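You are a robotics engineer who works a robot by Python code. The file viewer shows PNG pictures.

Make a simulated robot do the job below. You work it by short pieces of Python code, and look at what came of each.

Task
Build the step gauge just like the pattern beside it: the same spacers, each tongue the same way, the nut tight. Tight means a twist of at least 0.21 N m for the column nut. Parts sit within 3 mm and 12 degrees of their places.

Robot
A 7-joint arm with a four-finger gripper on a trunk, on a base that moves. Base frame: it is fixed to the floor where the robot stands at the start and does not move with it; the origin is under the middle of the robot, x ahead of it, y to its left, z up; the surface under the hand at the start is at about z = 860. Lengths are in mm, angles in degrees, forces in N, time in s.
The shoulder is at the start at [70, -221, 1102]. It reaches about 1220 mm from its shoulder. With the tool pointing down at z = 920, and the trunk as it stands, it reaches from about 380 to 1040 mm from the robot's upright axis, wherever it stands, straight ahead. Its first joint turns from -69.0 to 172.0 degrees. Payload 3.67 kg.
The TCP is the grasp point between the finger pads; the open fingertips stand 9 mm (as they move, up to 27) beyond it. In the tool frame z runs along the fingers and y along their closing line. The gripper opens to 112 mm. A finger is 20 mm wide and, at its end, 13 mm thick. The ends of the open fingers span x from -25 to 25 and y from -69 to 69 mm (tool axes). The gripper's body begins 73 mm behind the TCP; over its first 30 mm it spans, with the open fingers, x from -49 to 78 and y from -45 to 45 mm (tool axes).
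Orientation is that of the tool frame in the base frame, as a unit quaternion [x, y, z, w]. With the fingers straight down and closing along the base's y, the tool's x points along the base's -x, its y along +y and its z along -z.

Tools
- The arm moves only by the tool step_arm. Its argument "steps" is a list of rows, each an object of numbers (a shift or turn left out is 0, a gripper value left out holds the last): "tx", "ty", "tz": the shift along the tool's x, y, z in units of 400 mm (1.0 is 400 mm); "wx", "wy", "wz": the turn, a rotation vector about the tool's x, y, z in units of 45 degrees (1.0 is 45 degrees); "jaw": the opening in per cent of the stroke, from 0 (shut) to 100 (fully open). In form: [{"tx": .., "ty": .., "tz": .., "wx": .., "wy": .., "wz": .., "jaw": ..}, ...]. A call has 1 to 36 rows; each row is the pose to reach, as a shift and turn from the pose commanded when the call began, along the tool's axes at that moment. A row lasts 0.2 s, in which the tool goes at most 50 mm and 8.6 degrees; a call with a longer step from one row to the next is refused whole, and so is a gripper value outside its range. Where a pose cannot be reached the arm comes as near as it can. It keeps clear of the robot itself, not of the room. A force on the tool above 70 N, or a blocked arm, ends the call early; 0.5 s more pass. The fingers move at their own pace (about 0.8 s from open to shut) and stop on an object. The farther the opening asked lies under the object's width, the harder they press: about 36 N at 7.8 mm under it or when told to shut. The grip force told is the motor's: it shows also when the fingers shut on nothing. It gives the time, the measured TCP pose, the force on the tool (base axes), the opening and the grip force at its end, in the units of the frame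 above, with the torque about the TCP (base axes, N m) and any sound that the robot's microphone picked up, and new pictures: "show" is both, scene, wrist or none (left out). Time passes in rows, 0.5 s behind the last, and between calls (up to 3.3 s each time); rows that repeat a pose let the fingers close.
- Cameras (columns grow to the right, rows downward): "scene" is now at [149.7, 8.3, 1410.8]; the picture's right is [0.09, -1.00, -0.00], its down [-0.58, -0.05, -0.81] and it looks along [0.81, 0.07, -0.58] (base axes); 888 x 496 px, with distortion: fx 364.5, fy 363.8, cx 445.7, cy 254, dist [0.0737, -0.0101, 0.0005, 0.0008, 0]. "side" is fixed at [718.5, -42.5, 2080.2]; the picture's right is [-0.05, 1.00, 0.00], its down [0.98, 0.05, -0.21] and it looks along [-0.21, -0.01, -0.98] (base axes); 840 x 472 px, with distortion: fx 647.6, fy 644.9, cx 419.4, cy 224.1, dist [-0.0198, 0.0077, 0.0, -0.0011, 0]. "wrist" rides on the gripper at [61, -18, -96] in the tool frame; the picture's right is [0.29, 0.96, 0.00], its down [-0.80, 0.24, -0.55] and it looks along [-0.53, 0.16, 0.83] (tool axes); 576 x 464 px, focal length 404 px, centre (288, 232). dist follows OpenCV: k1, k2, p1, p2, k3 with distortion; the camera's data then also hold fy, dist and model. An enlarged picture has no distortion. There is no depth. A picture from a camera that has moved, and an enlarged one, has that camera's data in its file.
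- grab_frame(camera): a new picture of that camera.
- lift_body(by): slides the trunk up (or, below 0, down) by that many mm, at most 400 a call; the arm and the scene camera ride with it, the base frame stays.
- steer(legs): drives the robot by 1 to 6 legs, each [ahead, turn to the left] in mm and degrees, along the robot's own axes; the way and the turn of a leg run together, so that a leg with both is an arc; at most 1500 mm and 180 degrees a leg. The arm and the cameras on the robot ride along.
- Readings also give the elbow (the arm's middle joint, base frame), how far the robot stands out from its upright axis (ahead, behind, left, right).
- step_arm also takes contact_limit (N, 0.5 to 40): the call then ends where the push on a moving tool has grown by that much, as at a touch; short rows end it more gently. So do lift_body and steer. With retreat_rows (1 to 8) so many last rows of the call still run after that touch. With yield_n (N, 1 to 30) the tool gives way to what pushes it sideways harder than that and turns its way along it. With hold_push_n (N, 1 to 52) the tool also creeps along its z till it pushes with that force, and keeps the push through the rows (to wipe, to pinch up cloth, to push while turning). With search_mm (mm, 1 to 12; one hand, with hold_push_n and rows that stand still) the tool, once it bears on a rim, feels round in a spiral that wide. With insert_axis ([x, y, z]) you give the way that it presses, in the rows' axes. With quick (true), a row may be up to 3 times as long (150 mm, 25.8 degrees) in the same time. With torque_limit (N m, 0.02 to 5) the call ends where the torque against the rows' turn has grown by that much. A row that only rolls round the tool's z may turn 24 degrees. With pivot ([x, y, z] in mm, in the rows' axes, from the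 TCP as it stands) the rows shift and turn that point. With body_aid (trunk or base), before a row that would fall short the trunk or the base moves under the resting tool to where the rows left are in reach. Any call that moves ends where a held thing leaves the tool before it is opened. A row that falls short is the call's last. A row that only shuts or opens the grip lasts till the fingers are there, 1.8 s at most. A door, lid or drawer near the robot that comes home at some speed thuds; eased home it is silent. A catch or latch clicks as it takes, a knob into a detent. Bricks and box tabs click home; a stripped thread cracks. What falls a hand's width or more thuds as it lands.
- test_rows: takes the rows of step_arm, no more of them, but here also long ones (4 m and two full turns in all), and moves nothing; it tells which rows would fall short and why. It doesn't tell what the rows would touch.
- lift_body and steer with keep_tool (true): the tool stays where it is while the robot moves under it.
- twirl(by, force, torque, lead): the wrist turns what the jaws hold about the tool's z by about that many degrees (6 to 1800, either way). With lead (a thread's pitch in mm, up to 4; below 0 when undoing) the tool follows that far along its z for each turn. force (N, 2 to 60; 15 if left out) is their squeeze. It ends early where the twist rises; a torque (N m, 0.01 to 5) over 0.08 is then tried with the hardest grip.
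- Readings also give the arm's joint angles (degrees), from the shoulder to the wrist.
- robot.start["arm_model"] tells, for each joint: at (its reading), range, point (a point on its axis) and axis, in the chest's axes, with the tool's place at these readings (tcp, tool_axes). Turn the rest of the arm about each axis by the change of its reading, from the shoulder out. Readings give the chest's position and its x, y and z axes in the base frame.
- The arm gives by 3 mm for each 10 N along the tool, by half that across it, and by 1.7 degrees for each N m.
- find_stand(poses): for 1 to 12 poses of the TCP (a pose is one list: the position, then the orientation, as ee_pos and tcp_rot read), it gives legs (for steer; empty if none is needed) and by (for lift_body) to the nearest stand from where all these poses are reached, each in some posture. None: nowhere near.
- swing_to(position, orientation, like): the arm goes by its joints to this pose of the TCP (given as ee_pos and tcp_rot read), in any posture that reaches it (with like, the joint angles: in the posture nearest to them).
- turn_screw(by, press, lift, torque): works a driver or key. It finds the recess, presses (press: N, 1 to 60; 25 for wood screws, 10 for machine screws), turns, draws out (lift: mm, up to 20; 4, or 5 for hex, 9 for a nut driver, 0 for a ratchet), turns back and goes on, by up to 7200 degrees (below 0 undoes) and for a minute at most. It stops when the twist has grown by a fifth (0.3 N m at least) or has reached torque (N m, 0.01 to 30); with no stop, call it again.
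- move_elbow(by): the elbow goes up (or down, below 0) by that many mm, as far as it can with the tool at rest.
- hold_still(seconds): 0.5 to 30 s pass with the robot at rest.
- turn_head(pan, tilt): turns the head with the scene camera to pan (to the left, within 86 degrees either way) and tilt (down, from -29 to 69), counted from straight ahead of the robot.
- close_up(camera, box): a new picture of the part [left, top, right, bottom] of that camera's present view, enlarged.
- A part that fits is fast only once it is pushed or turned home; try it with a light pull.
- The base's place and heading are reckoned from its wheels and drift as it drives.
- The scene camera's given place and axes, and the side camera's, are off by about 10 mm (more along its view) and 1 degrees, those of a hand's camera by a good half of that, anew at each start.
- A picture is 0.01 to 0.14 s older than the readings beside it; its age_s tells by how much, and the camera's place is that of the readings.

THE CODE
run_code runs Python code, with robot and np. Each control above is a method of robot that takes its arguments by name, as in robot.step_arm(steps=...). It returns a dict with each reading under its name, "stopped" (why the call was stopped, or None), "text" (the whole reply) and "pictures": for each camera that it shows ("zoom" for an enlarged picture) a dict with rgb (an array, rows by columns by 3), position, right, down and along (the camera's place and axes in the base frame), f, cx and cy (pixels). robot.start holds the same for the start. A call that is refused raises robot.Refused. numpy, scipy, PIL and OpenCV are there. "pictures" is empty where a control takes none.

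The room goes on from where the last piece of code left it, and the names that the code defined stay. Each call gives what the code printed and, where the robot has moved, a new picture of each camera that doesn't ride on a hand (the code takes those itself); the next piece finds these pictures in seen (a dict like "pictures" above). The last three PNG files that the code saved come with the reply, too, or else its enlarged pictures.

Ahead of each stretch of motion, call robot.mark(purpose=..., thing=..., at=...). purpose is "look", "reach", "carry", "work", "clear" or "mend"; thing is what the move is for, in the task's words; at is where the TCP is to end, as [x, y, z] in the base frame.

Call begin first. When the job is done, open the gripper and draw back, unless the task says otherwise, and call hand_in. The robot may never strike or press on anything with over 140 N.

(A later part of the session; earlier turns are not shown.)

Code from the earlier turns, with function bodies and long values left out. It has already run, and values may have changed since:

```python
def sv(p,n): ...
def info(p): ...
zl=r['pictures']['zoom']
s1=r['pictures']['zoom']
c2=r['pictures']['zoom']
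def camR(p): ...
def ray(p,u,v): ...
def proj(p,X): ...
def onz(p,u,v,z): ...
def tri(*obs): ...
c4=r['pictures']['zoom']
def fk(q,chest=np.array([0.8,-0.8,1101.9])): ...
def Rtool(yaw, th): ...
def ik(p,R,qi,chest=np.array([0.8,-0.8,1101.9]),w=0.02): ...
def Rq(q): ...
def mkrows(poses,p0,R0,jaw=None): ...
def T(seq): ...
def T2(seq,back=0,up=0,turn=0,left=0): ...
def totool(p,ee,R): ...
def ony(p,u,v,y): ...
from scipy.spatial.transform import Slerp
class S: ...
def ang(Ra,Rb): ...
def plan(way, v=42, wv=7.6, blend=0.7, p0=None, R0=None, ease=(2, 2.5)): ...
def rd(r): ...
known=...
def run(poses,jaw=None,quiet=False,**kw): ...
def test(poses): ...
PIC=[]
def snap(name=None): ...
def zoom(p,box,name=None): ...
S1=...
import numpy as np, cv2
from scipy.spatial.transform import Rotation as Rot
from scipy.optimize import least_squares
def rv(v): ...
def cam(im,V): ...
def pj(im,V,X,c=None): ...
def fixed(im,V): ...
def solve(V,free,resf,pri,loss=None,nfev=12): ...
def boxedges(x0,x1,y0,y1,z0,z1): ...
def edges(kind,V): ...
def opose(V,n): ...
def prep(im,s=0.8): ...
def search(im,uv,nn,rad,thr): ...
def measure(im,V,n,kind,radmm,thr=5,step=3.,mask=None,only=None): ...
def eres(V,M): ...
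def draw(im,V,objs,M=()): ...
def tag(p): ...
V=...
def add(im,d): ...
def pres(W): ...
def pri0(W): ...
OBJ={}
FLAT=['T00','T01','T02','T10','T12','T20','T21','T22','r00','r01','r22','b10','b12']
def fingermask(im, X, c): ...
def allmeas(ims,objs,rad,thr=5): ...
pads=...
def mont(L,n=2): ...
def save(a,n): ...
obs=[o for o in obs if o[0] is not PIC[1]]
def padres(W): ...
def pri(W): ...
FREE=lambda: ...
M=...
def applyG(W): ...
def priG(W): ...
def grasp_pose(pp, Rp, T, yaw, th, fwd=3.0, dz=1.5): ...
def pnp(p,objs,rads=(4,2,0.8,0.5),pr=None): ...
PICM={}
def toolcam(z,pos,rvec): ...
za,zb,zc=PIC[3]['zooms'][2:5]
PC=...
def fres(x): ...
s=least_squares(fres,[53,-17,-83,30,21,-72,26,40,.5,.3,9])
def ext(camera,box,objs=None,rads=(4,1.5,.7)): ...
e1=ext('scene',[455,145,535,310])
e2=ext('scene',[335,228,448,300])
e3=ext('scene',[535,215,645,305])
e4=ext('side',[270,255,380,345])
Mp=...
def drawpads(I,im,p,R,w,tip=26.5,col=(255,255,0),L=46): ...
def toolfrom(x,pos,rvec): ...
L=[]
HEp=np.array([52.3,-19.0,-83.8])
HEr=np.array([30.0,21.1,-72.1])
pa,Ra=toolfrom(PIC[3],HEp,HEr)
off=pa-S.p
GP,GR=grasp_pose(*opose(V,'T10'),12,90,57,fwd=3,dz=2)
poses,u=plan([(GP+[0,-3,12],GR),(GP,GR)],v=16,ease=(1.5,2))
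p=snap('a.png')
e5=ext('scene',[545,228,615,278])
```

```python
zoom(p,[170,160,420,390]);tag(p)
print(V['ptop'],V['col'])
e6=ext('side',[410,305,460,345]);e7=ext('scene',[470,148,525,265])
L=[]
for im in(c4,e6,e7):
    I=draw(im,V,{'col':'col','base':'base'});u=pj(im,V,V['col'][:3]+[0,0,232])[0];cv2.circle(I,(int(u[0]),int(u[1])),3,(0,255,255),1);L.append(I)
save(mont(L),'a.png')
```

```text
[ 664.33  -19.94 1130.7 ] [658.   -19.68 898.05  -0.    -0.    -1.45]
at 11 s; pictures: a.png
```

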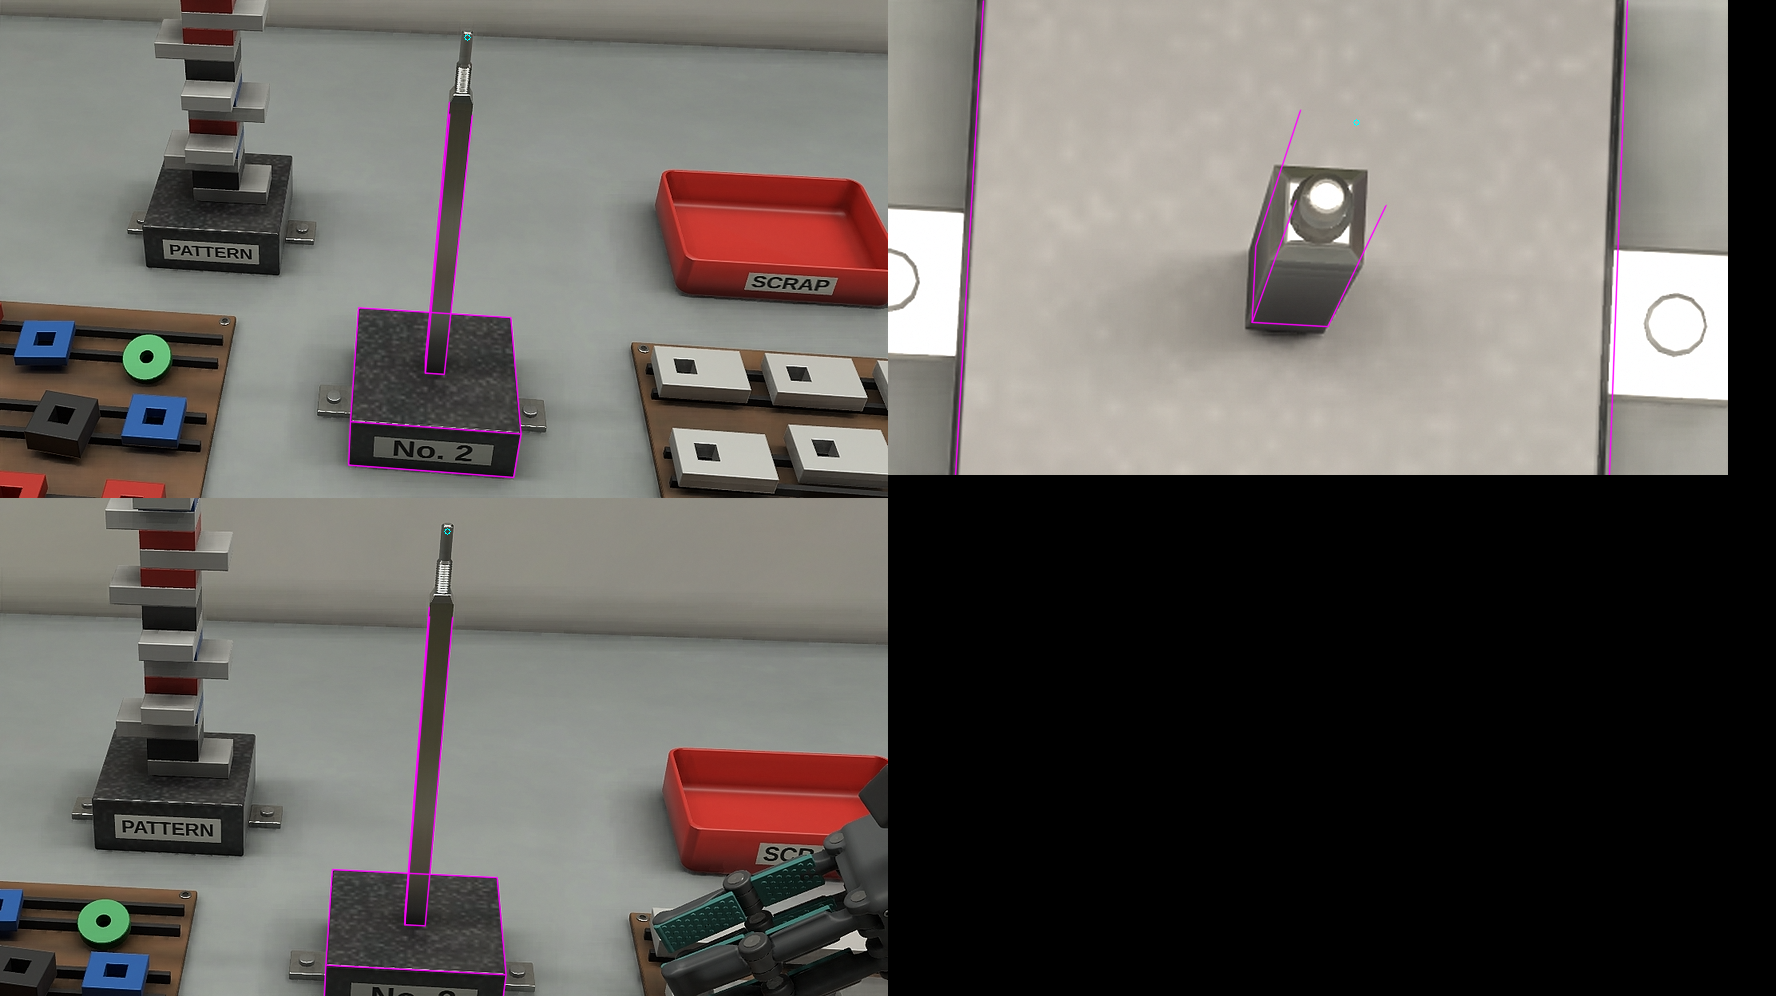

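```python
obs=[o for o in obs if 'id' not in o[0]]
pn=sorted({k for _,k,_ in obs})
add(e6,dict(top=(1326-888,197)))
T10o=V['T10'].copy()
def pri2(W):
    o=[W['scene0']/[20,20,20,2,2,2],W['side']/[12,12,15,1,1,1],(W['ptop'][:2]-W['col'][:2])/0.02,(W['T10']-T10o)/0.02]
    for k in FLAT: o.append([(W[k][2]-W['th']['Tkrb'.index(OBJ[k])]-W['zr'][0])/0.05,W[k][3]/0.05,W[k][4]/0.05])
    o+=[W['base'][3:5]/0.05,(W['col']-W['base'])/.05,(W['dim']-[34,37,13])/0.05,(W['th']-[12,16,12,8])/.1,(W['bdim']-[100,100,40])/2]
    return np.concatenate(o)
MM=[m for m in M if m['im'].get('id',2)==2 and m['im']['corr']!=['scene1'] and not(m['n']=='col' and m['im']['corr']==['side'])]
for it in range(2):
    sd=solve(V,['scene0','side','pic2','dim','th','bdim','zr']+list(OBJ)+['p'+k for k in pn],lambda W:eres(W,MM),lambda W:np.r_[pri2(W),pres(W)*2],loss=0.25,nfev=6)
for k in['scene0','side','dim','th','bdim','zr']+list(OBJ)+['p'+k for k in pn]:print(k,V[k])
print(np.median(np.abs(eres(V,MM)))*4,pres(V).std())
def onx(p,u,v,x):
    o,d=ray(p,u,v); return o+d*(x-o[0])/d[0]
cc=fixed(c2,V);X=V['col'][0]
for n,uv,dx in[('pin top',(464,81),0),('pin L',(445,125),0),('pin R',(477,127),0),('pin foot',(457,170),-3),('thread L',(433,205),0),('thread R',(474,208),0),('thread foot',(450,249),-4),('chamfer top',(449,253),-4.3),('chamfer foot',(448,277),-6)]: print(n,onx(cc,*uv,X+dx))
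```

```text
scene0 [-39.67  -4.26   9.03   0.3    2.43   1.92]
side [-5.13  4.23 -5.49  0.08  0.74  3.29]
dim [33.99 37.   12.97]
th [12.03 15.99 12.04  8.03]
bdim [99.25 99.53 38.67]
zr [871.03]
T00 [ 544.09 -174.64  883.06    0.     -0.     -3.58]
T01 [ 539.58 -244.67  883.06   -0.     -0.     -3.73]
T02 [ 535.15 -314.64  883.06    0.     -0.     -3.68]
T10 [ 614.06 -179.17  883.06   -0.     -0.     -1.54]
T11 [ 619.26 -249.8   883.08   -0.35   -0.53   -2.99]
T12 [ 604.44 -320.    883.06    0.     -0.     -1.66]
T20 [ 684.49 -183.7   883.06   -0.     -0.     -3.73]
T21 [ 679.99 -253.79  883.07   -0.     -0.     -3.73]
T22 [ 675.5  -323.86  883.07   -0.     -0.     -3.64]
b10 [635.18 151.07 879.06  -0.    -0.    -3.55]
b12 [643.97 291.07 879.06   0.    -0.    -3.39]
b21 [700.9  232.97 879.06   0.12  -0.52   1.01]
k02 [594.21 279.7  884.93   1.08  19.19   0.07]
k11 [627.19 206.04 887.27  -0.25  -0.18 -10.6 ]
r00 [564.95 155.55 883.08  -0.    -0.    -3.41]
r01 [569.39 225.45 883.07   0.     0.    -3.52]
r22 [714.1  286.64 883.08  -0.     0.    -3.48]
base [664.73 -21.5  897.53   0.     0.    -3.63]
col [664.75 -21.5  897.53   0.01  -0.    -3.63]
pG [687.8  163.44 877.11]
pLfr [736.41 116.5  864.85]
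pLnl [542.54 325.43 864.67]
pLnr [530.24 129.53 864.64]
pRnl [ 512.2  -154.51  864.11]
pRnr [ 499.76 -350.5   864.49]
pball [522.6  -38.66 892.84]
pnut [526.18  13.31 877.57]
ppball [ 844.8   127.76 1153.93]
ptop [ 664.75  -21.51 1133.83]
0.4649258656642456 0.1993382156923179
pin top [ 664.75  -21.55 1133.83]
pin L [ 664.75  -18.76 1124.3 ]
pin R [ 664.75  -24.87 1123.97]
pin foot [ 661.75  -21.46 1116.2 ]
thread L [ 664.75  -17.91 1106.57]
thread R [ 664.75  -25.88 1106.03]
thread foot [ 660.75  -21.47 1099.08]
chamfer top [ 660.45  -21.31 1098.35]
chamfer foot [ 658.75  -21.34 1093.91]
at 11 s; pictures: none, as the robot has not moved
```

```python
def solve(V,free,resf,pri,loss=None,nfev=12):
    idx=np.r_[0,np.cumsum([len(V[k]) for k in free])].astype(int)
    def un(x):
        W=dict(V)
        for i,k in enumerate(free): W[k]=x[idx[i]:idx[i+1]]
        return W
    x=np.concatenate([V[k] for k in free]).astype(float);h=1e-6
    for it in range(nfev):
        r0=resf(un(x));n=len(r0)
        f=lambda x:(lambda W:np.r_[resf(W),pri(W)])(un(x))
        r=f(x);J=np.array([(f(x+h*e)-r)/h for e in np.eye(len(x))]).T;dx=np.zeros(len(x))
        for k in range(6 if loss else 1):
            wt=np.ones(len(r))
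            if loss: wt[:n]=1/(1+((r+J@dx)[:n]/loss)**2)
            A=J.T@(J*wt[:,None])+1e-9*np.eye(len(x));dx=-np.linalg.solve(A,J.T@(wt*r))
        x=x+dx
        if np.abs(dx).max()<1e-2:break
    V.update({k:v.copy() for k,v in un(x).items() if k in free})
    sd=np.sqrt(np.diag(np.linalg.inv(A)))
    return {k:sd[idx[i]:idx[i+1]] for i,k in enumerate(free)}
# hand pictures: pose = mean of the readings, camera = HE in the tool frame
NOMp=np.array([61.,-17.5,-96.4]);NOMr=np.array([28.9,21.4,-71.0])
def toolmean(x):
    Rg=camR(x).T@rv(NOMr);pg=x['position']-Rg@NOMp
    R=Rot.from_matrix([Rg,x['eeR'],x['cmdR'],x['cmdR']]).mean().as_matrix()
    return (pg+x['ee']+2*x['cmd'])/4,R
def retag(x):
    if 'tp' not in x: x['tp'],x['tR']=toolmean(x)
    R=rv(NOMr)@x['tR'].T
    for z in [x]+x['zooms']:
        z['position']=x['tp']+x['tR']@NOMp;z['right'],z['down'],z['along']=R;z['corr']=['pic%d'%x['id'],'he']
    V.setdefault('pic%d'%x['id'],np.zeros(6))
def hetool(W):
    c=W['he'];R=rv(NOMr);return NOMp+R.T@c[:3],rv(c[3:]).T@R
for x in PIC: retag(x)
T00=V['T00'].copy()
V['G']=np.array([-6.,2,0.3,2.2]);V.update(applyG(V));V['T10'][5]=V['T00'][5]
for k in('scene0','side','scene2'):V[k]=np.zeros(6)
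M3=allmeas([],[],1)
MM=[m for m in M if m['im'].get('id',2) in(1,2) and m['im']['corr']!=['scene1'] and not(m['n']=='col' and m['im']['corr']==['side'])]+[dict(m,sig=m['sig']*4) for m in PICM[3]]
def pri3(W):
    o=[W['scene0']/[12,12,15,1.2,1.2,1.2],W['side']/[12,12,15,1.2,1.2,1.2],(W['ptop'][:2]-W['col'][:2])/0.05,W['he']/[5,5,10,.6,.6,.6],(hetool(W)[0]-[52.1,-18.9,-84.5])/[.7,.5,1.5]]
    o+=[W['pic%d'%i]/[.5,.5,.5,.1,.1,.1] for i in(1,2,3)]
    for k in FLAT: o.append([(W[k][2]-W['th']['Tkrb'.index(OBJ[k])]-W['zr'][0])/0.05,W[k][3]/0.05,W[k][4]/0.05])
    o+=[W['base'][3:5]/0.05,(W['col']-W['base'])/.05,(W['dim']-[34,37,13])/0.05,(W['th']-[12,16,12,8])/.1,(W['bdim']-[100,100,40])/2]
    return np.concatenate(o)
fr=['scene0','side','he','pic1','pic2','pic3']
solve(V,fr,lambda W:eres(W,MM),lambda W:np.r_[pri3(W),pres(W)*2],nfev=6)
sd=solve(V,fr+['dim','th','bdim','zr']+list(OBJ)+['p'+k for k in pn],lambda W:eres(W,MM),lambda W:np.r_[pri3(W),pres(W)*2],loss=0.25,nfev=7)
for k in fr+['dim','th','bdim','zr']:print(k,V[k],sd[k])
for k in list(OBJ)+['p'+k for k in pn]:print(k,V[k])
print(np.median(np.abs(eres(V,MM)))*4,pres(V).std(),hetool(V)[0],np.degrees(Rot.from_matrix(hetool(V)[1]).as_rotvec()))
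```

```text
scene0 [-10.92   3.88  -4.35   0.15  -0.58  -0.22] [2.33 1.5  1.52 0.06 0.18 0.13]
side [ 2.41 -7.8  -3.27 -0.08 -0.05 -0.29] [1.27 1.52 1.59 0.05 0.05 0.22]
he [-3.81  0.25 14.11 -0.3   0.2  -0.11] [0.5  0.87 1.14 0.13 0.15 0.22]
pic1 [-0.08 -0.14 -0.15  0.05  0.   -0.03] [0.47 0.48 0.46 0.09 0.09 0.08]
pic2 [ 0.34  0.47 -0.23 -0.07  0.03 -0.01] [0.4  0.4  0.38 0.08 0.08 0.08]
pic3 [-0.2  -0.34  0.37  0.01 -0.02  0.04] [0.43 0.4  0.4  0.09 0.09 0.09]
dim [33.97 37.   12.96] [0.04 0.04 0.04]
th [12.04 15.99 12.03  8.03] [0.07 0.09 0.09 0.09]
bdim [99.37 99.42 38.62] [0.33 0.21 0.27]
zr [871.08] [1.07]
T00 [ 543.38 -179.2   883.12   -0.     -0.      0.05]
T01 [ 543.43 -249.36  883.13   -0.     -0.      0.03]
T02 [ 543.48 -319.49  883.13    0.     -0.      0.01]
T10 [ 613.59 -179.21  883.12   -0.     -0.     -0.02]
T11 [ 623.18 -249.36  883.1    -0.31   -0.42    0.69]
T12 [ 612.89 -320.35  883.12    0.     -0.      2.05]
T20 [ 683.92 -179.13  883.13   -0.     -0.     -0.04]
T21 [ 683.92 -249.36  883.13   -0.     -0.     -0.04]
T22 [ 683.93 -319.55  883.13   -0.     -0.      0.07]
b10 [613.27 151.71 879.11  -0.    -0.     0.14]
b12 [613.06 291.98 879.11   0.    -0.     0.27]
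b21 [673.77 237.73 878.78   0.18  -0.42   4.7 ]
k02 [564.32 277.52 884.86   0.46  19.29   3.67]
k11 [601.94 206.09 887.17  -0.25  -0.11  -6.94]
r00 [543.07 151.69 883.11  -0.    -0.     0.27]
r01 [543.   221.75 883.11   0.     0.     0.14]
r22 [683.28 292.04 883.11  -0.     0.     0.13]
base [653.3  -18.57 898.22   0.     0.     0.07]
col [653.31 -18.57 898.22   0.01   0.     0.07]
pG [665.15 167.48 876.86]
pLfr [716.72 123.76 864.42]
pLnl [509.86 319.89 864.53]
pLnr [510.15 123.51 864.56]
pRnl [ 510.3  -161.16  864.22]
pRnr [ 510.39 -357.49  864.75]
pball [513.24 -44.89 893.04]
pnut [513.52   7.21 877.64]
ppball [ 823.45  141.88 1153.92]
ptop [ 653.31  -18.58 1134.42]
0.3923080768148041 0.15929144214596222 [ 52.22 -18.82 -84.78] [ 29.25  21.44 -70.8 ]
at 11 s; pictures: none, as the robot has not moved
```

```python
COL=np.array([653.3,-18.6,898.2]);PINZ=1134.4
TH=dict(T=12,k=16,r=12,b=8)
def heldmask(im,X,c):
    P=PIC[im['id']];R=P['tR'];o=R.T@(c[0]-P['tp']);Y=(X-P['tp'])@R;ok=np.ones(len(X),bool);hw=P['w']/2
    for t in np.linspace(0.05,0.96,80):
        q=o+(Y-o)*t;ay=np.abs(q[:,1])
        ok&=~((np.abs(q[:,0])<26.5)&(ay>hw-0.3+np.clip(26-q[:,2],0,50)*0.02)&(ay<hw+22)&(q[:,2]<28)&(q[:,2]>-90))
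    near=(np.abs(Y[:,1])>hw-1.5)&(Y[:,2]<29)&(np.abs(Y[:,0])<27)
    return ok&~near
def inhand(p,kind,guess,show=None):
    # guess and result: the part's pose (hole's top centre, axes) in the tool frame
    retag(p);V['pic%d'%p['id']][:]=0
    gp,gR=guess;V['held']=np.r_[p['tp']+p['tR']@gp,np.degrees(Rot.from_matrix(p['tR']@gR).as_rotvec())]
    def pr(W):
        a,R=opose(W,'held');a=p['tR'].T@(a-p['tp']);d=np.degrees(Rot.from_matrix(p['tR'].T@R@gR.T).as_rotvec())
        return np.r_[(a-gp)/3,d/[1,5,1]]
    for rad in(3,1.5,.7,.5):
        Mp=[m for m in[measure(z,V,'held',kind,rad,3,step=2,mask=heldmask) for z in p['zooms']] if m]
        sd=solve(V,['held'],lambda W:eres(W,Mp),pr,loss=1.0,nfev=5)
    a,R=opose(V,'held');a=p['tR'].T@(a-p['tp']);R=p['tR'].T@R
    print('in hand: shift',a-gp,'turn',np.degrees(Rot.from_matrix(R@gR.T).as_rotvec()),'res %.2f n %d'%(np.median(np.abs(eres(V,Mp))),len(eres(V,Mp))))
    if show: save(draw(p['zooms'][0],V,{'held':kind},Mp),show)
    return a,R
def nominal(T,th,fwd=3,dz=2,yaw=90):
    gp,gR=grasp_pose(np.zeros(3),np.eye(3),T,yaw,th,fwd,dz);return -gR.T@gp,gR.T
def Rz(a): return rv([0,0,a])
def toolfor(H,pos,Rp):
    R=Rp@H[1].T;return np.array(pos,float)-R@H[0],R
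H=inhand(PIC[4],'T',nominal(12,57))
hp,hR=toolfor(H,[COL[0],COL[1],PINZ+12+7],Rz(0))
robot.mark(purpose='carry',thing='tongue 1',at=list(toolfor(H,COL+[0,0,12],Rz(0))[0]))
poses,u=plan([(S.p+[0,0,50],S.R,0.8),(hp+[-8,-70,18],hR),(hp+[0,-10,14],hR,0.7),(hp,hR,0.35)],blend=0.6)
print(len(poses),test(poses));print(np.array([q[0]-hp for q in poses]))
```

```text
in hand: shift [-0.26  0.14  0.91] turn [ 0.12 -2.2  -0.81] res 0.28 n 78
13 every row is in reach
[[ -39.44 -158.86 -260.04]
 [ -38.95 -157.49 -232.51]
 [ -36.05 -149.29 -196.45]
 [ -31.24 -135.69 -158.37]
 [ -26.19 -121.42 -120.04]
 [ -21.14 -107.14  -81.7 ]
 [ -16.09  -92.85  -43.4 ]
 [ -11.1   -77.83   -7.14]
 [  -6.6   -57.26   13.44]
 [  -2.82  -30.79   14.87]
 [  -0.5   -10.36    9.51]
 [  -0.06   -2.49    2.9 ]
 [   0.      0.      0.  ]]
at 11 s; pictures: scene, side
```

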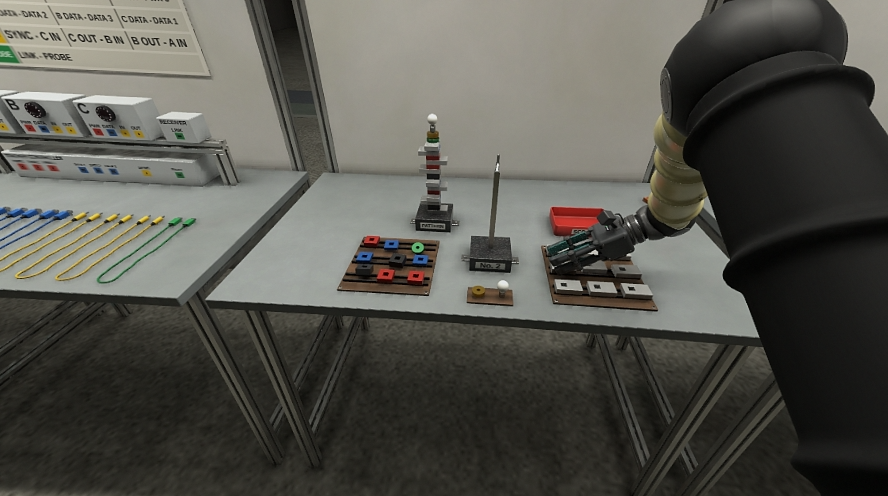

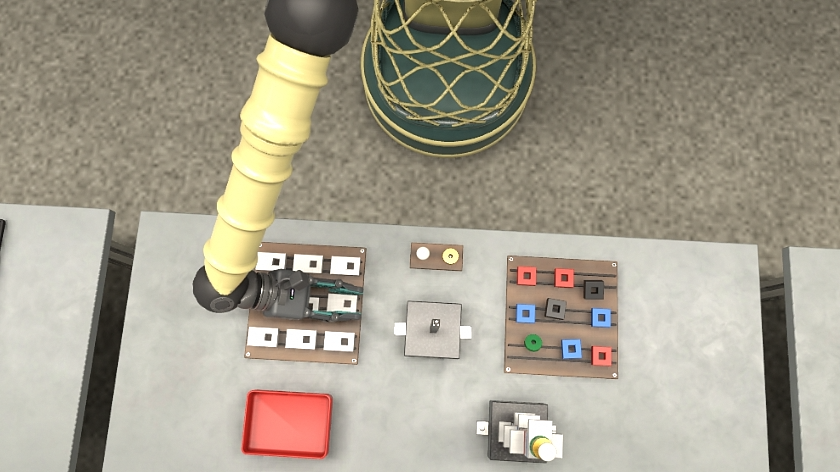

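```python
H=(H[0],nominal(12,57)[1])
hp,hR=toolfor(H,[COL[0],COL[1],PINZ+12+7],Rz(0))
poses,u=plan([(S.p+[0,0,50],S.R,0.8),(hp+[-8,-70,18],hR),(hp+[0,-10,14],hR,0.7),(hp,hR,0.35)],blend=0.6)
run(poses)
p=snap();zoom(p,[170,160,420,390])
H1=inhand(p,'T',nominal(12,57),'a.png')
def heldworld(H,p=None,R=None):
    p=S.p if p is None else p;R=S.R if R is None else R
    return np.r_[p+R@H[0],np.degrees(Rot.from_matrix(R@H[1]).as_rotvec())]
V['held']=heldworld(H1)
V['scene2']=V['scene0']+[-6,0,1,0,0,0]
for rad in(6,4,2,.8):
    Mp=allmeas([e1,e2],list(OBJ),rad)+allmeas([e3],['T00','T01','T02'],rad)
    solve(V,['scene2'],lambda W:eres(W,Mp),lambda W:(W['scene2']-W['scene0'])/[8,8,8,.3,.3,.3],loss=1.0)
print(V['scene2'],np.median(np.abs(eres(V,Mp))))
e6=ext('side',[385,290,475,350]);e7=ext('scene',[475,118,555,178])
save(mont([draw(e6,V,{'held':'T','col':'col'}),draw(e7,V,{'held':'T','col':'col'})],1),'b.png')
```

```text
t=13.7 ee=[ 654.   -24.9 1181.8] F=[ 1.   0.3 -1.8] M=[ 0.04 -0.01  0.02] w=34.0 gf=36.3 q=[137 -11 -15  72  75 -87  65] stop=None | ee-cmd [ 0.84 -0.07  2.29] 0.34 deg {"joints allow a turn about the tool's z of": [100.0, -300.0]}
in hand: shift [ 0.79 -0.45 -1.2 ] turn [-0.11 -0.01  0.33] res 0.68 n 43
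[-10.28   2.81  -3.98   0.06  -0.69  -0.24] 0.4414588594693834
at 14 s; pictures: scene, side, a.png, b.png
```

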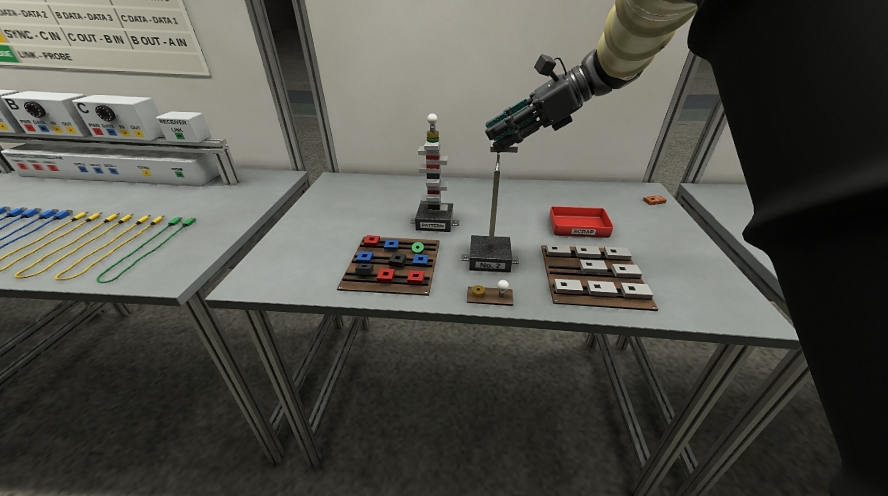

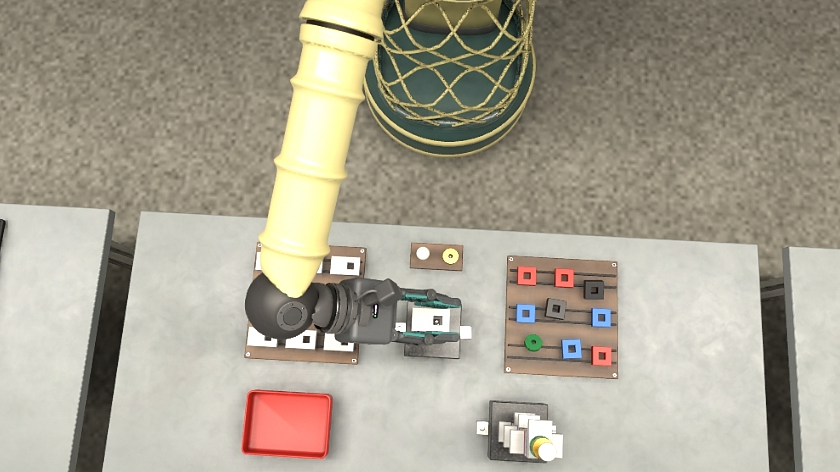

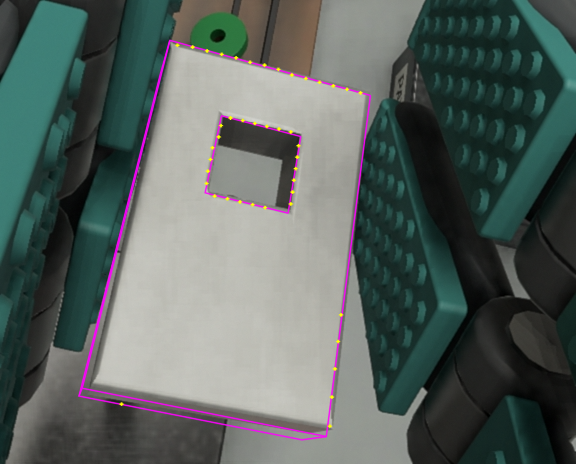

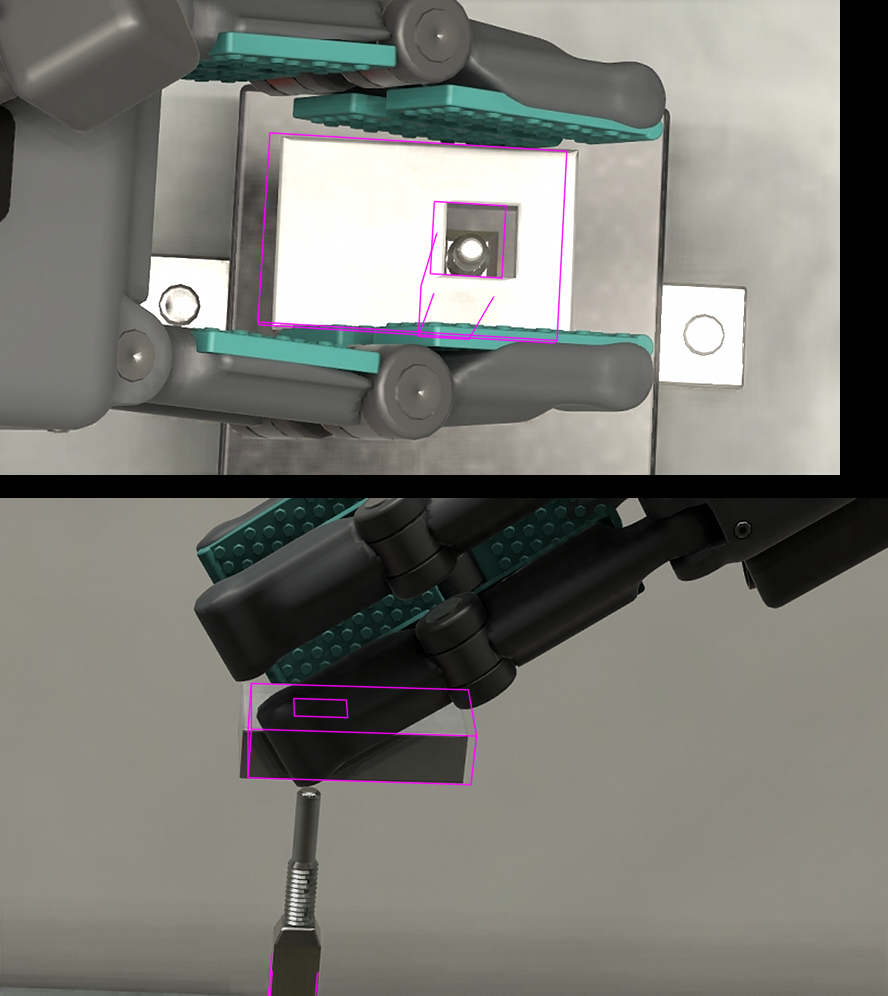

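```python
def extmask(im,X,c):
    R=S.R;o=R.T@(c[0]-S.p);Y=(X-S.p)@R;ok=np.ones(len(X),bool);hw=S.last['grip_width']/2
    d=o-Y;d/=np.linalg.norm(d,axis=1)[:,None]
    for t in np.arange(0.5,160,1.5):
        q=Y+d*t;ay=np.abs(q[:,1])
        ok&=~((np.abs(q[:,0])<26.5)&(ay>hw-1.0+np.clip(26-q[:,2],0,50)*0.03)&(ay<hw+22)&(q[:,2]<29)&(q[:,2]>-90))
        ok&=~((q[:,0]>-50)&(q[:,0]<30)&(ay<47)&(q[:,2]<-71))
    return ok
def fitheld(kind,H,show='b.png',rads=(3,1.5,.8,.5),cams=None):
    g=heldworld(H);V['held']=g.copy()
    if cams is None:
        cams=[]
        for cn,key,hw in(('side','side',38),('scene','scene2',30)):
            f=dict(seen[cn]);f['corr']=[key];u=proj(fixed(f,V),g[:3])[0]
            cams.append(ext(cn,[u[0]-hw*1.2,u[1]-hw*.8,u[0]+hw*1.2,u[1]+hw*.8]))
    Rg=rv(g[3:])
    def pr(W): return np.r_[(W['held'][:3]-g[:3])/[2,2,1.0],np.degrees(Rot.from_matrix(rv(W['held'][3:])@Rg.T).as_rotvec())/1.5]
    for rad in rads:
        Mp=[m for m in[measure(z,V,'held',kind,rad,2.5,step=2,mask=extmask) for z in cams] if m]
        sd=solve(V,['held'],lambda W:eres(W,Mp),pr,loss=1.0,nfev=5)
    a,R=opose(V,'held');e=eres(V,Mp)
    print('held: off column',a[:2]-COL[:2],'z %.1f'%a[2],'vs guess',a-g[:3],'turn',np.degrees(Rot.from_matrix(R@Rg.T).as_rotvec()),'res %.2f'%np.median(np.abs(e)),[len(m['I']) for m in Mp],'sd',sd['held'])
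    if show:
        L=[]
        for z in cams:
            I=draw(z,V,{'held':kind},Mp);u=pj(z,V,[COL[0],COL[1],PINZ])[0];cv2.drawMarker(I,(int(round(u[0])),int(round(u[1]))),(255,0,0),0,9,1)
            c=pj(z,V,a)[0].astype(int);x0=int(np.clip(c[0]-240,0,I.shape[1]-480));y0=int(np.clip(c[1]-190,0,I.shape[0]-380));L.append(I[y0:y0+380,x0:x0+480])
        save(mont(L),show)
    return S.R.T@(a-S.p),S.R.T@R
H2=fitheld('T',H)
```

```text
held: off column [-0.52  1.11] z 1155.3 vs guess [-0.52  1.11  1.89] turn [0.07 0.16 1.17] res 0.40 [51, 18] sd [0.05 0.03 0.28 0.2  1.27 0.16]
at 14 s; pictures: b.png
```

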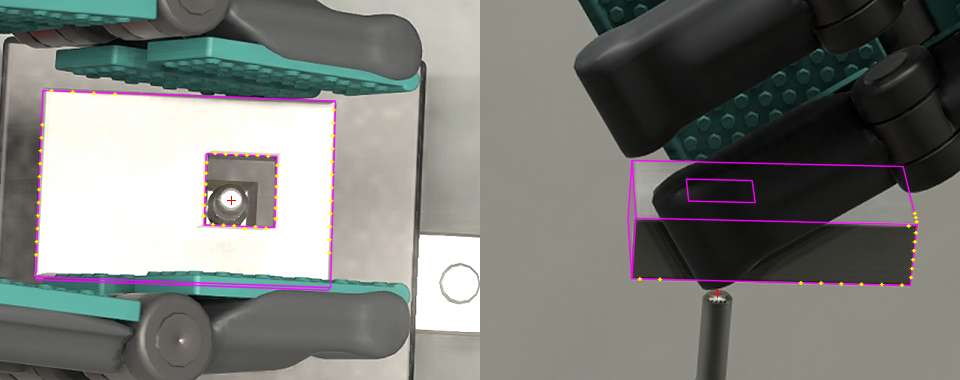

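```python
H=H2
def oncol(H,zb,T,yaw,d=(0,0)): return toolfor(H,[COL[0]+d[0],COL[1]+d[1],zb+T],Rz(yaw))
poses=[oncol(H,z,12,0) for z in(1138,1128,1115,1102,1090,1078)]
r=run(poses,contact_limit=8)
p=snap('a.png')
```

```text
t=16.7 ee=[ 654.8  -26.1 1116.4] F=[-0.8  1.3 -1.6] M=[0.07 0.06 0.04] w=34.0 gf=36.3 q=[134 -10 -12  76  74 -82  61] stop=None | ee-cmd [ 1.33 -0.18  2.16] 0.08 deg {"joints allow a turn about the tool's z of": [110.0, -300.0]}
at 17 s; pictures: scene, side, a.png
```

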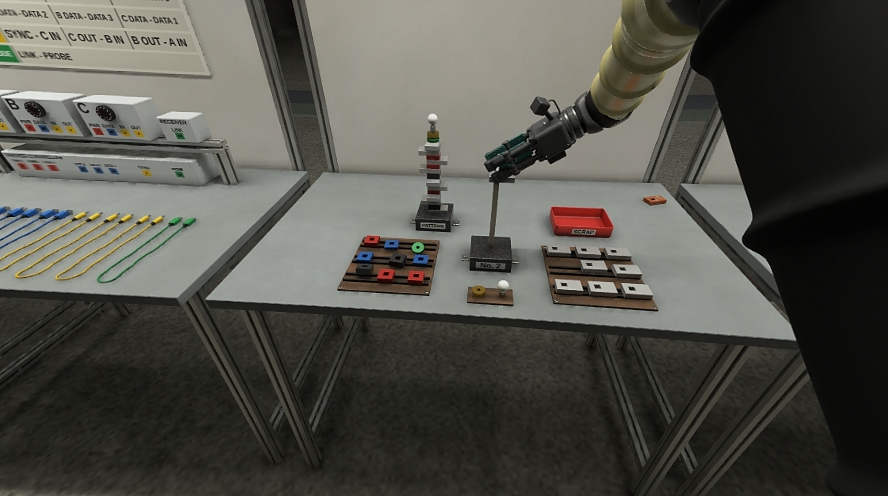

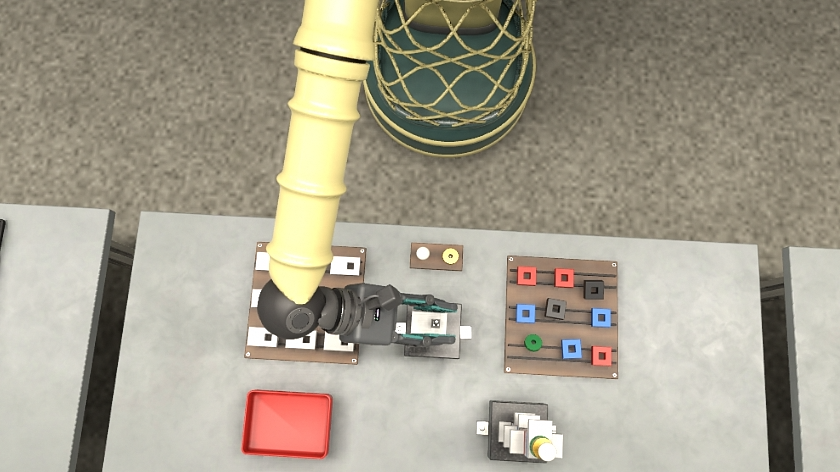

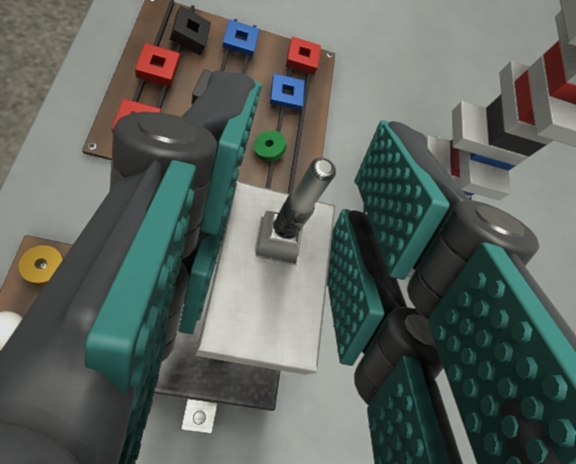

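```python
poses,u=plan([oncol(H,COL[2]+6,12,0)],v=24,ease=(2,2.5))
r=run(poses)
if not r['stopped']:
    r=run([oncol(H,COL[2]+z,12,0) for z in(4,2,0.5,-1,-2.5,-4)],contact_limit=3)
    print(r['text'][:300])
p=snap('a.png');e7=ext('scene',[460,215,540,275]);V['held']=heldworld(H);print(V['held']);save(draw(e7,V,{'held':'T','base':'base'}),'b.png')
```

```text
t=19.1 ee=[655.3 -26.6 943.3] F=[-5.   2.4  1.4] M=[0.12 0.12 0.08] w=34.0 gf=35.9 q=[124  -9 -10  78  77 -75  49] stop=None | ee-cmd [ 1.83 -0.68  2.86] 0.44 deg {"joints allow a turn about the tool's z of": [120.0, -290.0]}
t=20.0 ee=[654.7 -27.2 941.1] F=[-2.7  2.9 -2. ] M=[0.11 0.07 0.04] w=34.0 gf=35.2 q=[124  -9 -10  78  77 -75  49] stop=stopped in row 2: the force on the tool changed by as much as was asked; the commanded pose now lies on the row's line, as far along as the tool got | ee-cmd [0. 0. 0.] 0.00 deg {"joints allow a turn about the tool's z of": [120.0, -290.0], 'stopped in row 2': "the force on the tool changed by as much as was asked; the commanded pose now lies on the row's line, as far along as the tool got"}
t: 20.0
ee_pos: [654.7, -27.2, 941.1]
tcp_rot: [0.628, 0.615, 0.341, -0.333]
ft_force: [-2.7, 2.9, -2.0]
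moment: [0.11, 0.07, 0.04]
grip_width: 34.0
gripper_force: 35.2
joint angles: [123.7, -8.7, -10.2, 77.7, 76.8, -75.0, 49.2]
elbow: [275.5, -149.1, 1356.8]
joints allow a turn about the tool's z o
[654.5  -19.88 916.86   0.01   0.09  -0.07]
at 20 s; pictures: scene, side, a.png, b.png
```

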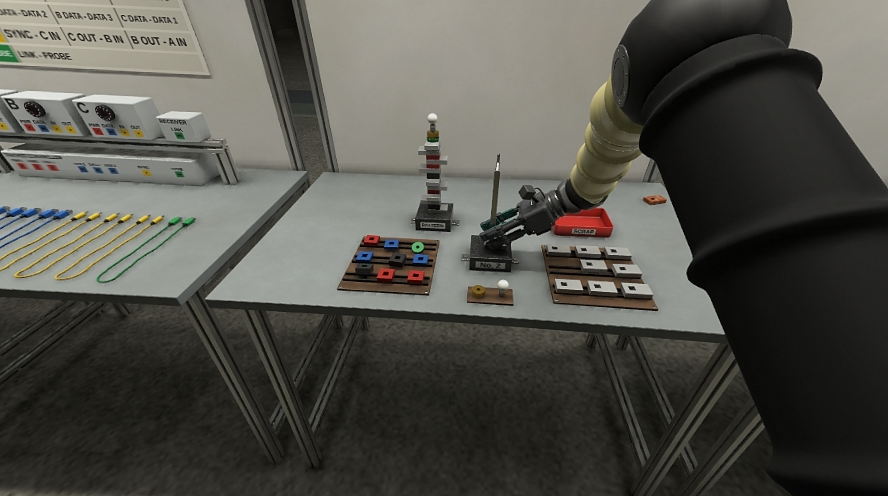

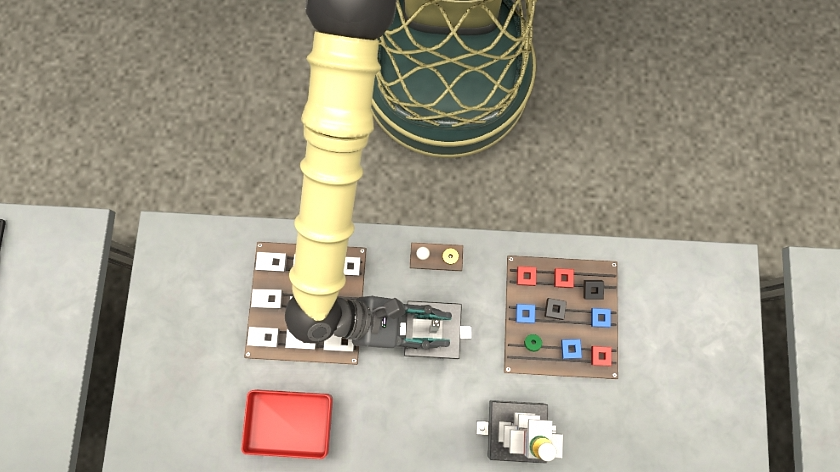

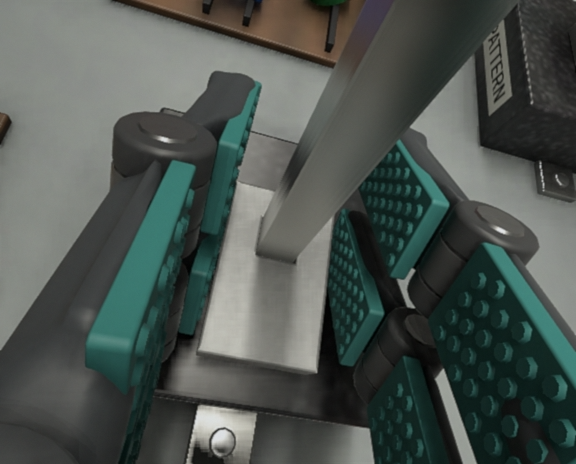

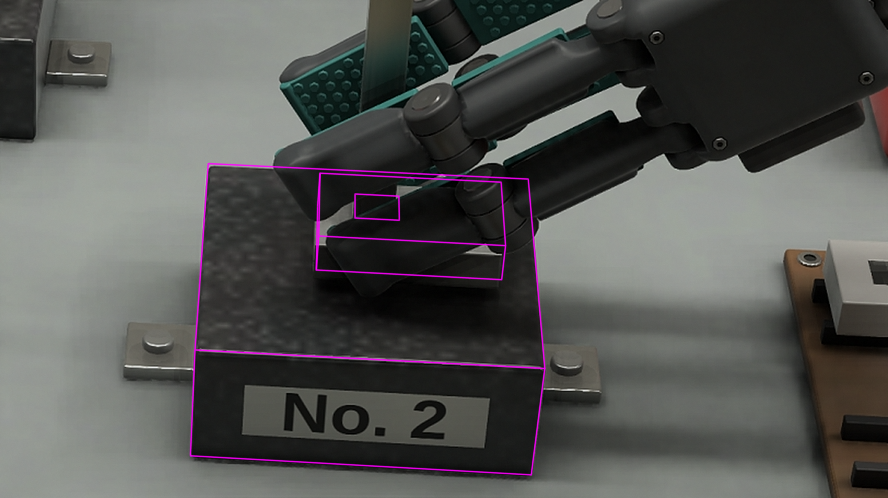

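```python
S.p,S.R=oncol(H,COL[2]+4,12,0)
def run(poses,jaw=None,quiet=False,**kw):
    if jaw is not None and not hasattr(jaw,'__len__'): jaw=[jaw]*len(poses)
    for i in range(0,len(poses),36):
        ch=poses[i:i+36];off=np.array(S.last['ee_pos'])-S.p
        rows=mkrows(ch,S.p,S.R,None if jaw is None else [None if j is None else j/1.12 for j in jaw[i:i+36]])
        r=robot.step_arm(steps=rows,**kw);S.last=r
        if r['stopped']:
            import re
            m=re.search(r'row (\d+)',r['stopped'])
            if m and "row's line" in r['stopped']:
                k=int(m.group(1))-1;a=(S.p,S.R) if k==0 else ch[k-1];b=ch[k];d=b[0]-a[0]
                t=np.clip((np.array(r['ee_pos'])-off-a[0])@d/(d@d+1e-9),0,1)
                S.p=a[0]+t*d;S.R=Slerp([0,1],Rot.from_matrix([a[1],b[1]]))(t).as_matrix()
            else: S.p=np.array(r['ee_pos'],float);S.R=Rq(r['tcp_rot'])
            break
        S.p,S.R=ch[-1][0].copy(),ch[-1][1].copy()
    S.log.append((S.p.copy(),S.R.copy(),{k:v for k,v in r.items() if k!='pictures'}))
    if not quiet: print(rd(r),'| ee-cmd',np.array(r['ee_pos'])-S.p,'%.2f deg'%ang(S.R,Rq(r['tcp_rot'])),{k:v for k,v in r.items() if k not in known and not k.startswith('joints allow') and not k.startswith('stopped')})
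    return r
r=run([oncol(H,COL[2]+z,12,0,(-0.7,0.7)) for z in(2,0.5,-1)],contact_limit=6)
e7=ext('scene',[460,215,540,275]);V['held']=np.r_[COL+[0,0,12],0,0,0];print(heldworld(H));save(draw(e7,V,{'held':'T','base':'base'}),'b.png')
```

```text
t=21.0 ee=[653.2 -25.7 938.5] F=[ 2.8  1.3 -0.1] M=[ 0.04 -0.09  0.01] w=34.0 gf=35.7 q=[124  -9 -10  78  77 -75  49] stop=None | ee-cmd [ 0.43 -0.48  5.06] 0.24 deg {}
[652.6 -17.9 909.2   0.    0.    0. ]
at 21 s; pictures: scene, side, b.png
```

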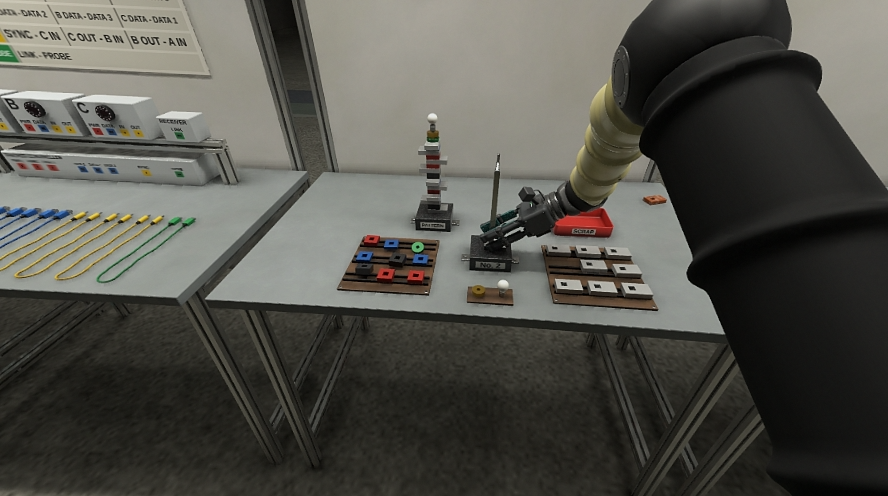

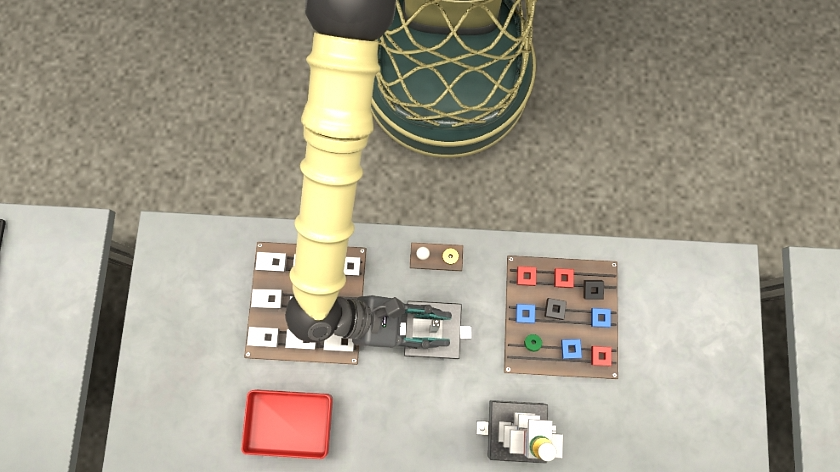

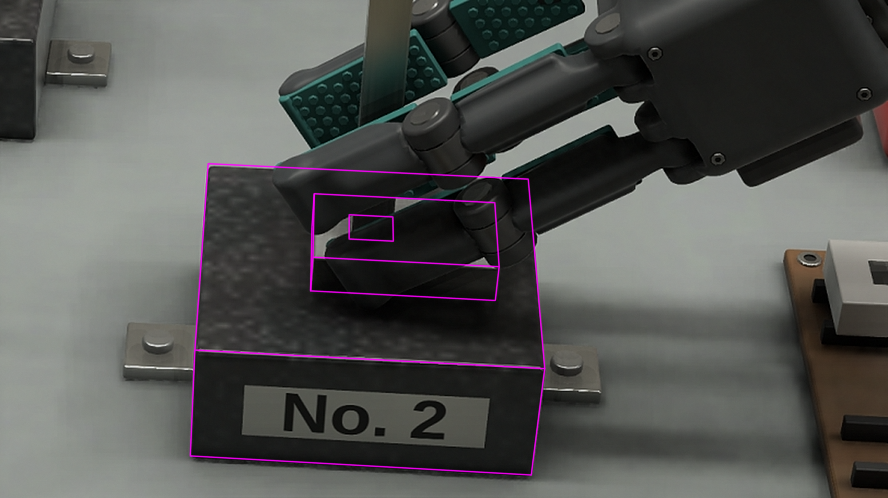

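```python
S.p=S.p+[0,0,2.5]
def grid(x,y,z,st=6):
    g=[np.linspace(a,b,max(2,int(np.ceil(abs(b-a)/st))+1)) for a,b in(x,y,z)]
    G=np.stack(np.meshgrid(*g,indexing='ij'),-1);m=np.zeros(G.shape[:3],bool);m[[0,-1]]=1;m[:,[0,-1]]=1;m[:,:,[0,-1]]=1
    return G[m]
_hc={}
def handcloud(w):
    w=int(round(w))
    if w in _hc:return _hc[w]
    h=w/2;tip=27-18*np.clip((w-26)/86,0,1)**2;P=[]
    for s in(1,-1):
        for x in((5,25),(-25,-5)):
            P+=[grid(x,(s*h,s*(h+13)),(tip-25,tip),4),grid(x,(s*(h+1),s*(h+17)),(tip-45,tip-25)),grid(x,(s*(h+4),s*(h+23)),(tip-62,tip-45)),grid(x,(s*min(h+4,25),s*max(h+20,45)),(-75,tip-62),8)]
    P+=[grid((-30,30),(-46,46),(-140,-73),8),grid((-49,-30),(-30,30),(-135,-90),8),grid((42,80),(-38,2),(-120,-82),6),grid((-42,42),(-42,42),(-190,-140),12),grid((-58,58),(-58,58),(-275,-190),15)]
    _hc[w]=np.vstack(P);return _hc[w]
def box(c,half,R=np.eye(3)): return (np.array(c,float),np.array(half,float),R)
def partbox(kind,p,R):
    T=TH[kind]
    return box(p+R@[0,-10 if kind=='T' else 0,-T/2],[17,27 if kind=='T' else 17,T/2],R)
ONTRAY=[k for k in OBJ if k not in('base','col','T10')]
STACK=[('T',0)]
EXTRA={'washer':box([665,167.5,873],[16,16,9]),'nut':box([513.5,7.2,871],[13,13,7]),'ball':box([513.2,-44.9,885],[13,13,21])}
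def seat(): return COL[2]+sum(TH[k] for k,_ in STACK)
def obstacles(skip=()):
    O={'table':box([760,0,760],[290,600,105]),'base':box([COL[0],COL[1],879],[50,50,19.2]),'col':box([COL[0],COL[1],998],[6,6,101]),'pin':box([COL[0],COL[1],1117],[4,4,17.5]),
       'pattern':box([813.5,142,1000],[28,38,168]),'patbase':box([823.5,142,879],[50,72,20]),'scrap':box([835,-268,875],[62,82,18])}
    for k in ONTRAY:O[k]=partbox(OBJ[k],*opose(V,k))
    z=COL[2]
    for i,(k,yw) in enumerate(STACK):
        z+=TH[k];O['s%d'%i]=partbox(k,np.r_[COL[:2],z],Rz(yw))
    O.update(EXTRA)
    return {k:v for k,v in O.items() if k not in skip}
def clear(poses,jaw,held=None,skip=(),sub=3,thr=14):
    O=obstacles(skip);res={};prev=(S.p,S.R);pj_=S.last['grip_width']
    if not hasattr(jaw,'__len__'):jaw=[jaw]*len(poses)
    for i,(ps,j) in enumerate(zip(poses,jaw)):
        sl=Slerp([0,1],Rot.from_matrix([prev[1],ps[1]]))
        for t in np.arange(1,sub+1)/sub:
            C=handcloud(pj_+(j-pj_)*t)
            if held is not None:C=np.vstack([C,held])
            X=C@sl(t).as_matrix().T+prev[0]+(ps[0]-prev[0])*t
            for k,(c,h,R) in O.items():
                q=np.abs((X-c)@R)-h;d=(np.linalg.norm(np.maximum(q,0),axis=1)+np.minimum(q.max(1),0)).min()
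                if d<thr:res.setdefault(k,{});res[k][i+1]=min(res[k].get(i+1,99),round(float(d),1))
        prev=ps;pj_=j
    return res
def heldcloud(kind,H):
    T=TH[kind];return grid((-17,17),(-37 if kind=='T' else -17,17),(-T,0),4)@H[1].T+H[0]
gp,gR=grasp_pose(*opose(V,'k02'),16,0,57,fwd=3,dz=3.5)
f=S.R[:,2]*[1,1,0];f/=np.linalg.norm(f)
way=[(S.p-f*58+[0,0,30],S.R,0.6),([575,-62,990],Rtool(60,55)),([535,140,975],Rtool(10,43)),(gp+[-16,0,36],gR)]
poses,u=plan(way,blend=0.7)
poses=[(S.p,S.R)]+poses;jaw=[46]*len(poses)
print(len(poses),clear(poses,jaw),test(poses))
```

```text
20 {'base': {1: 2.2, 2: 3.7, 3: 9.2}, 'col': {1: 12.5}, 's0': {1: 1.4, 2: 5.4, 3: 5.3, 4: 8.3}} every row is in reach
at 21 s; pictures: scene, side
```

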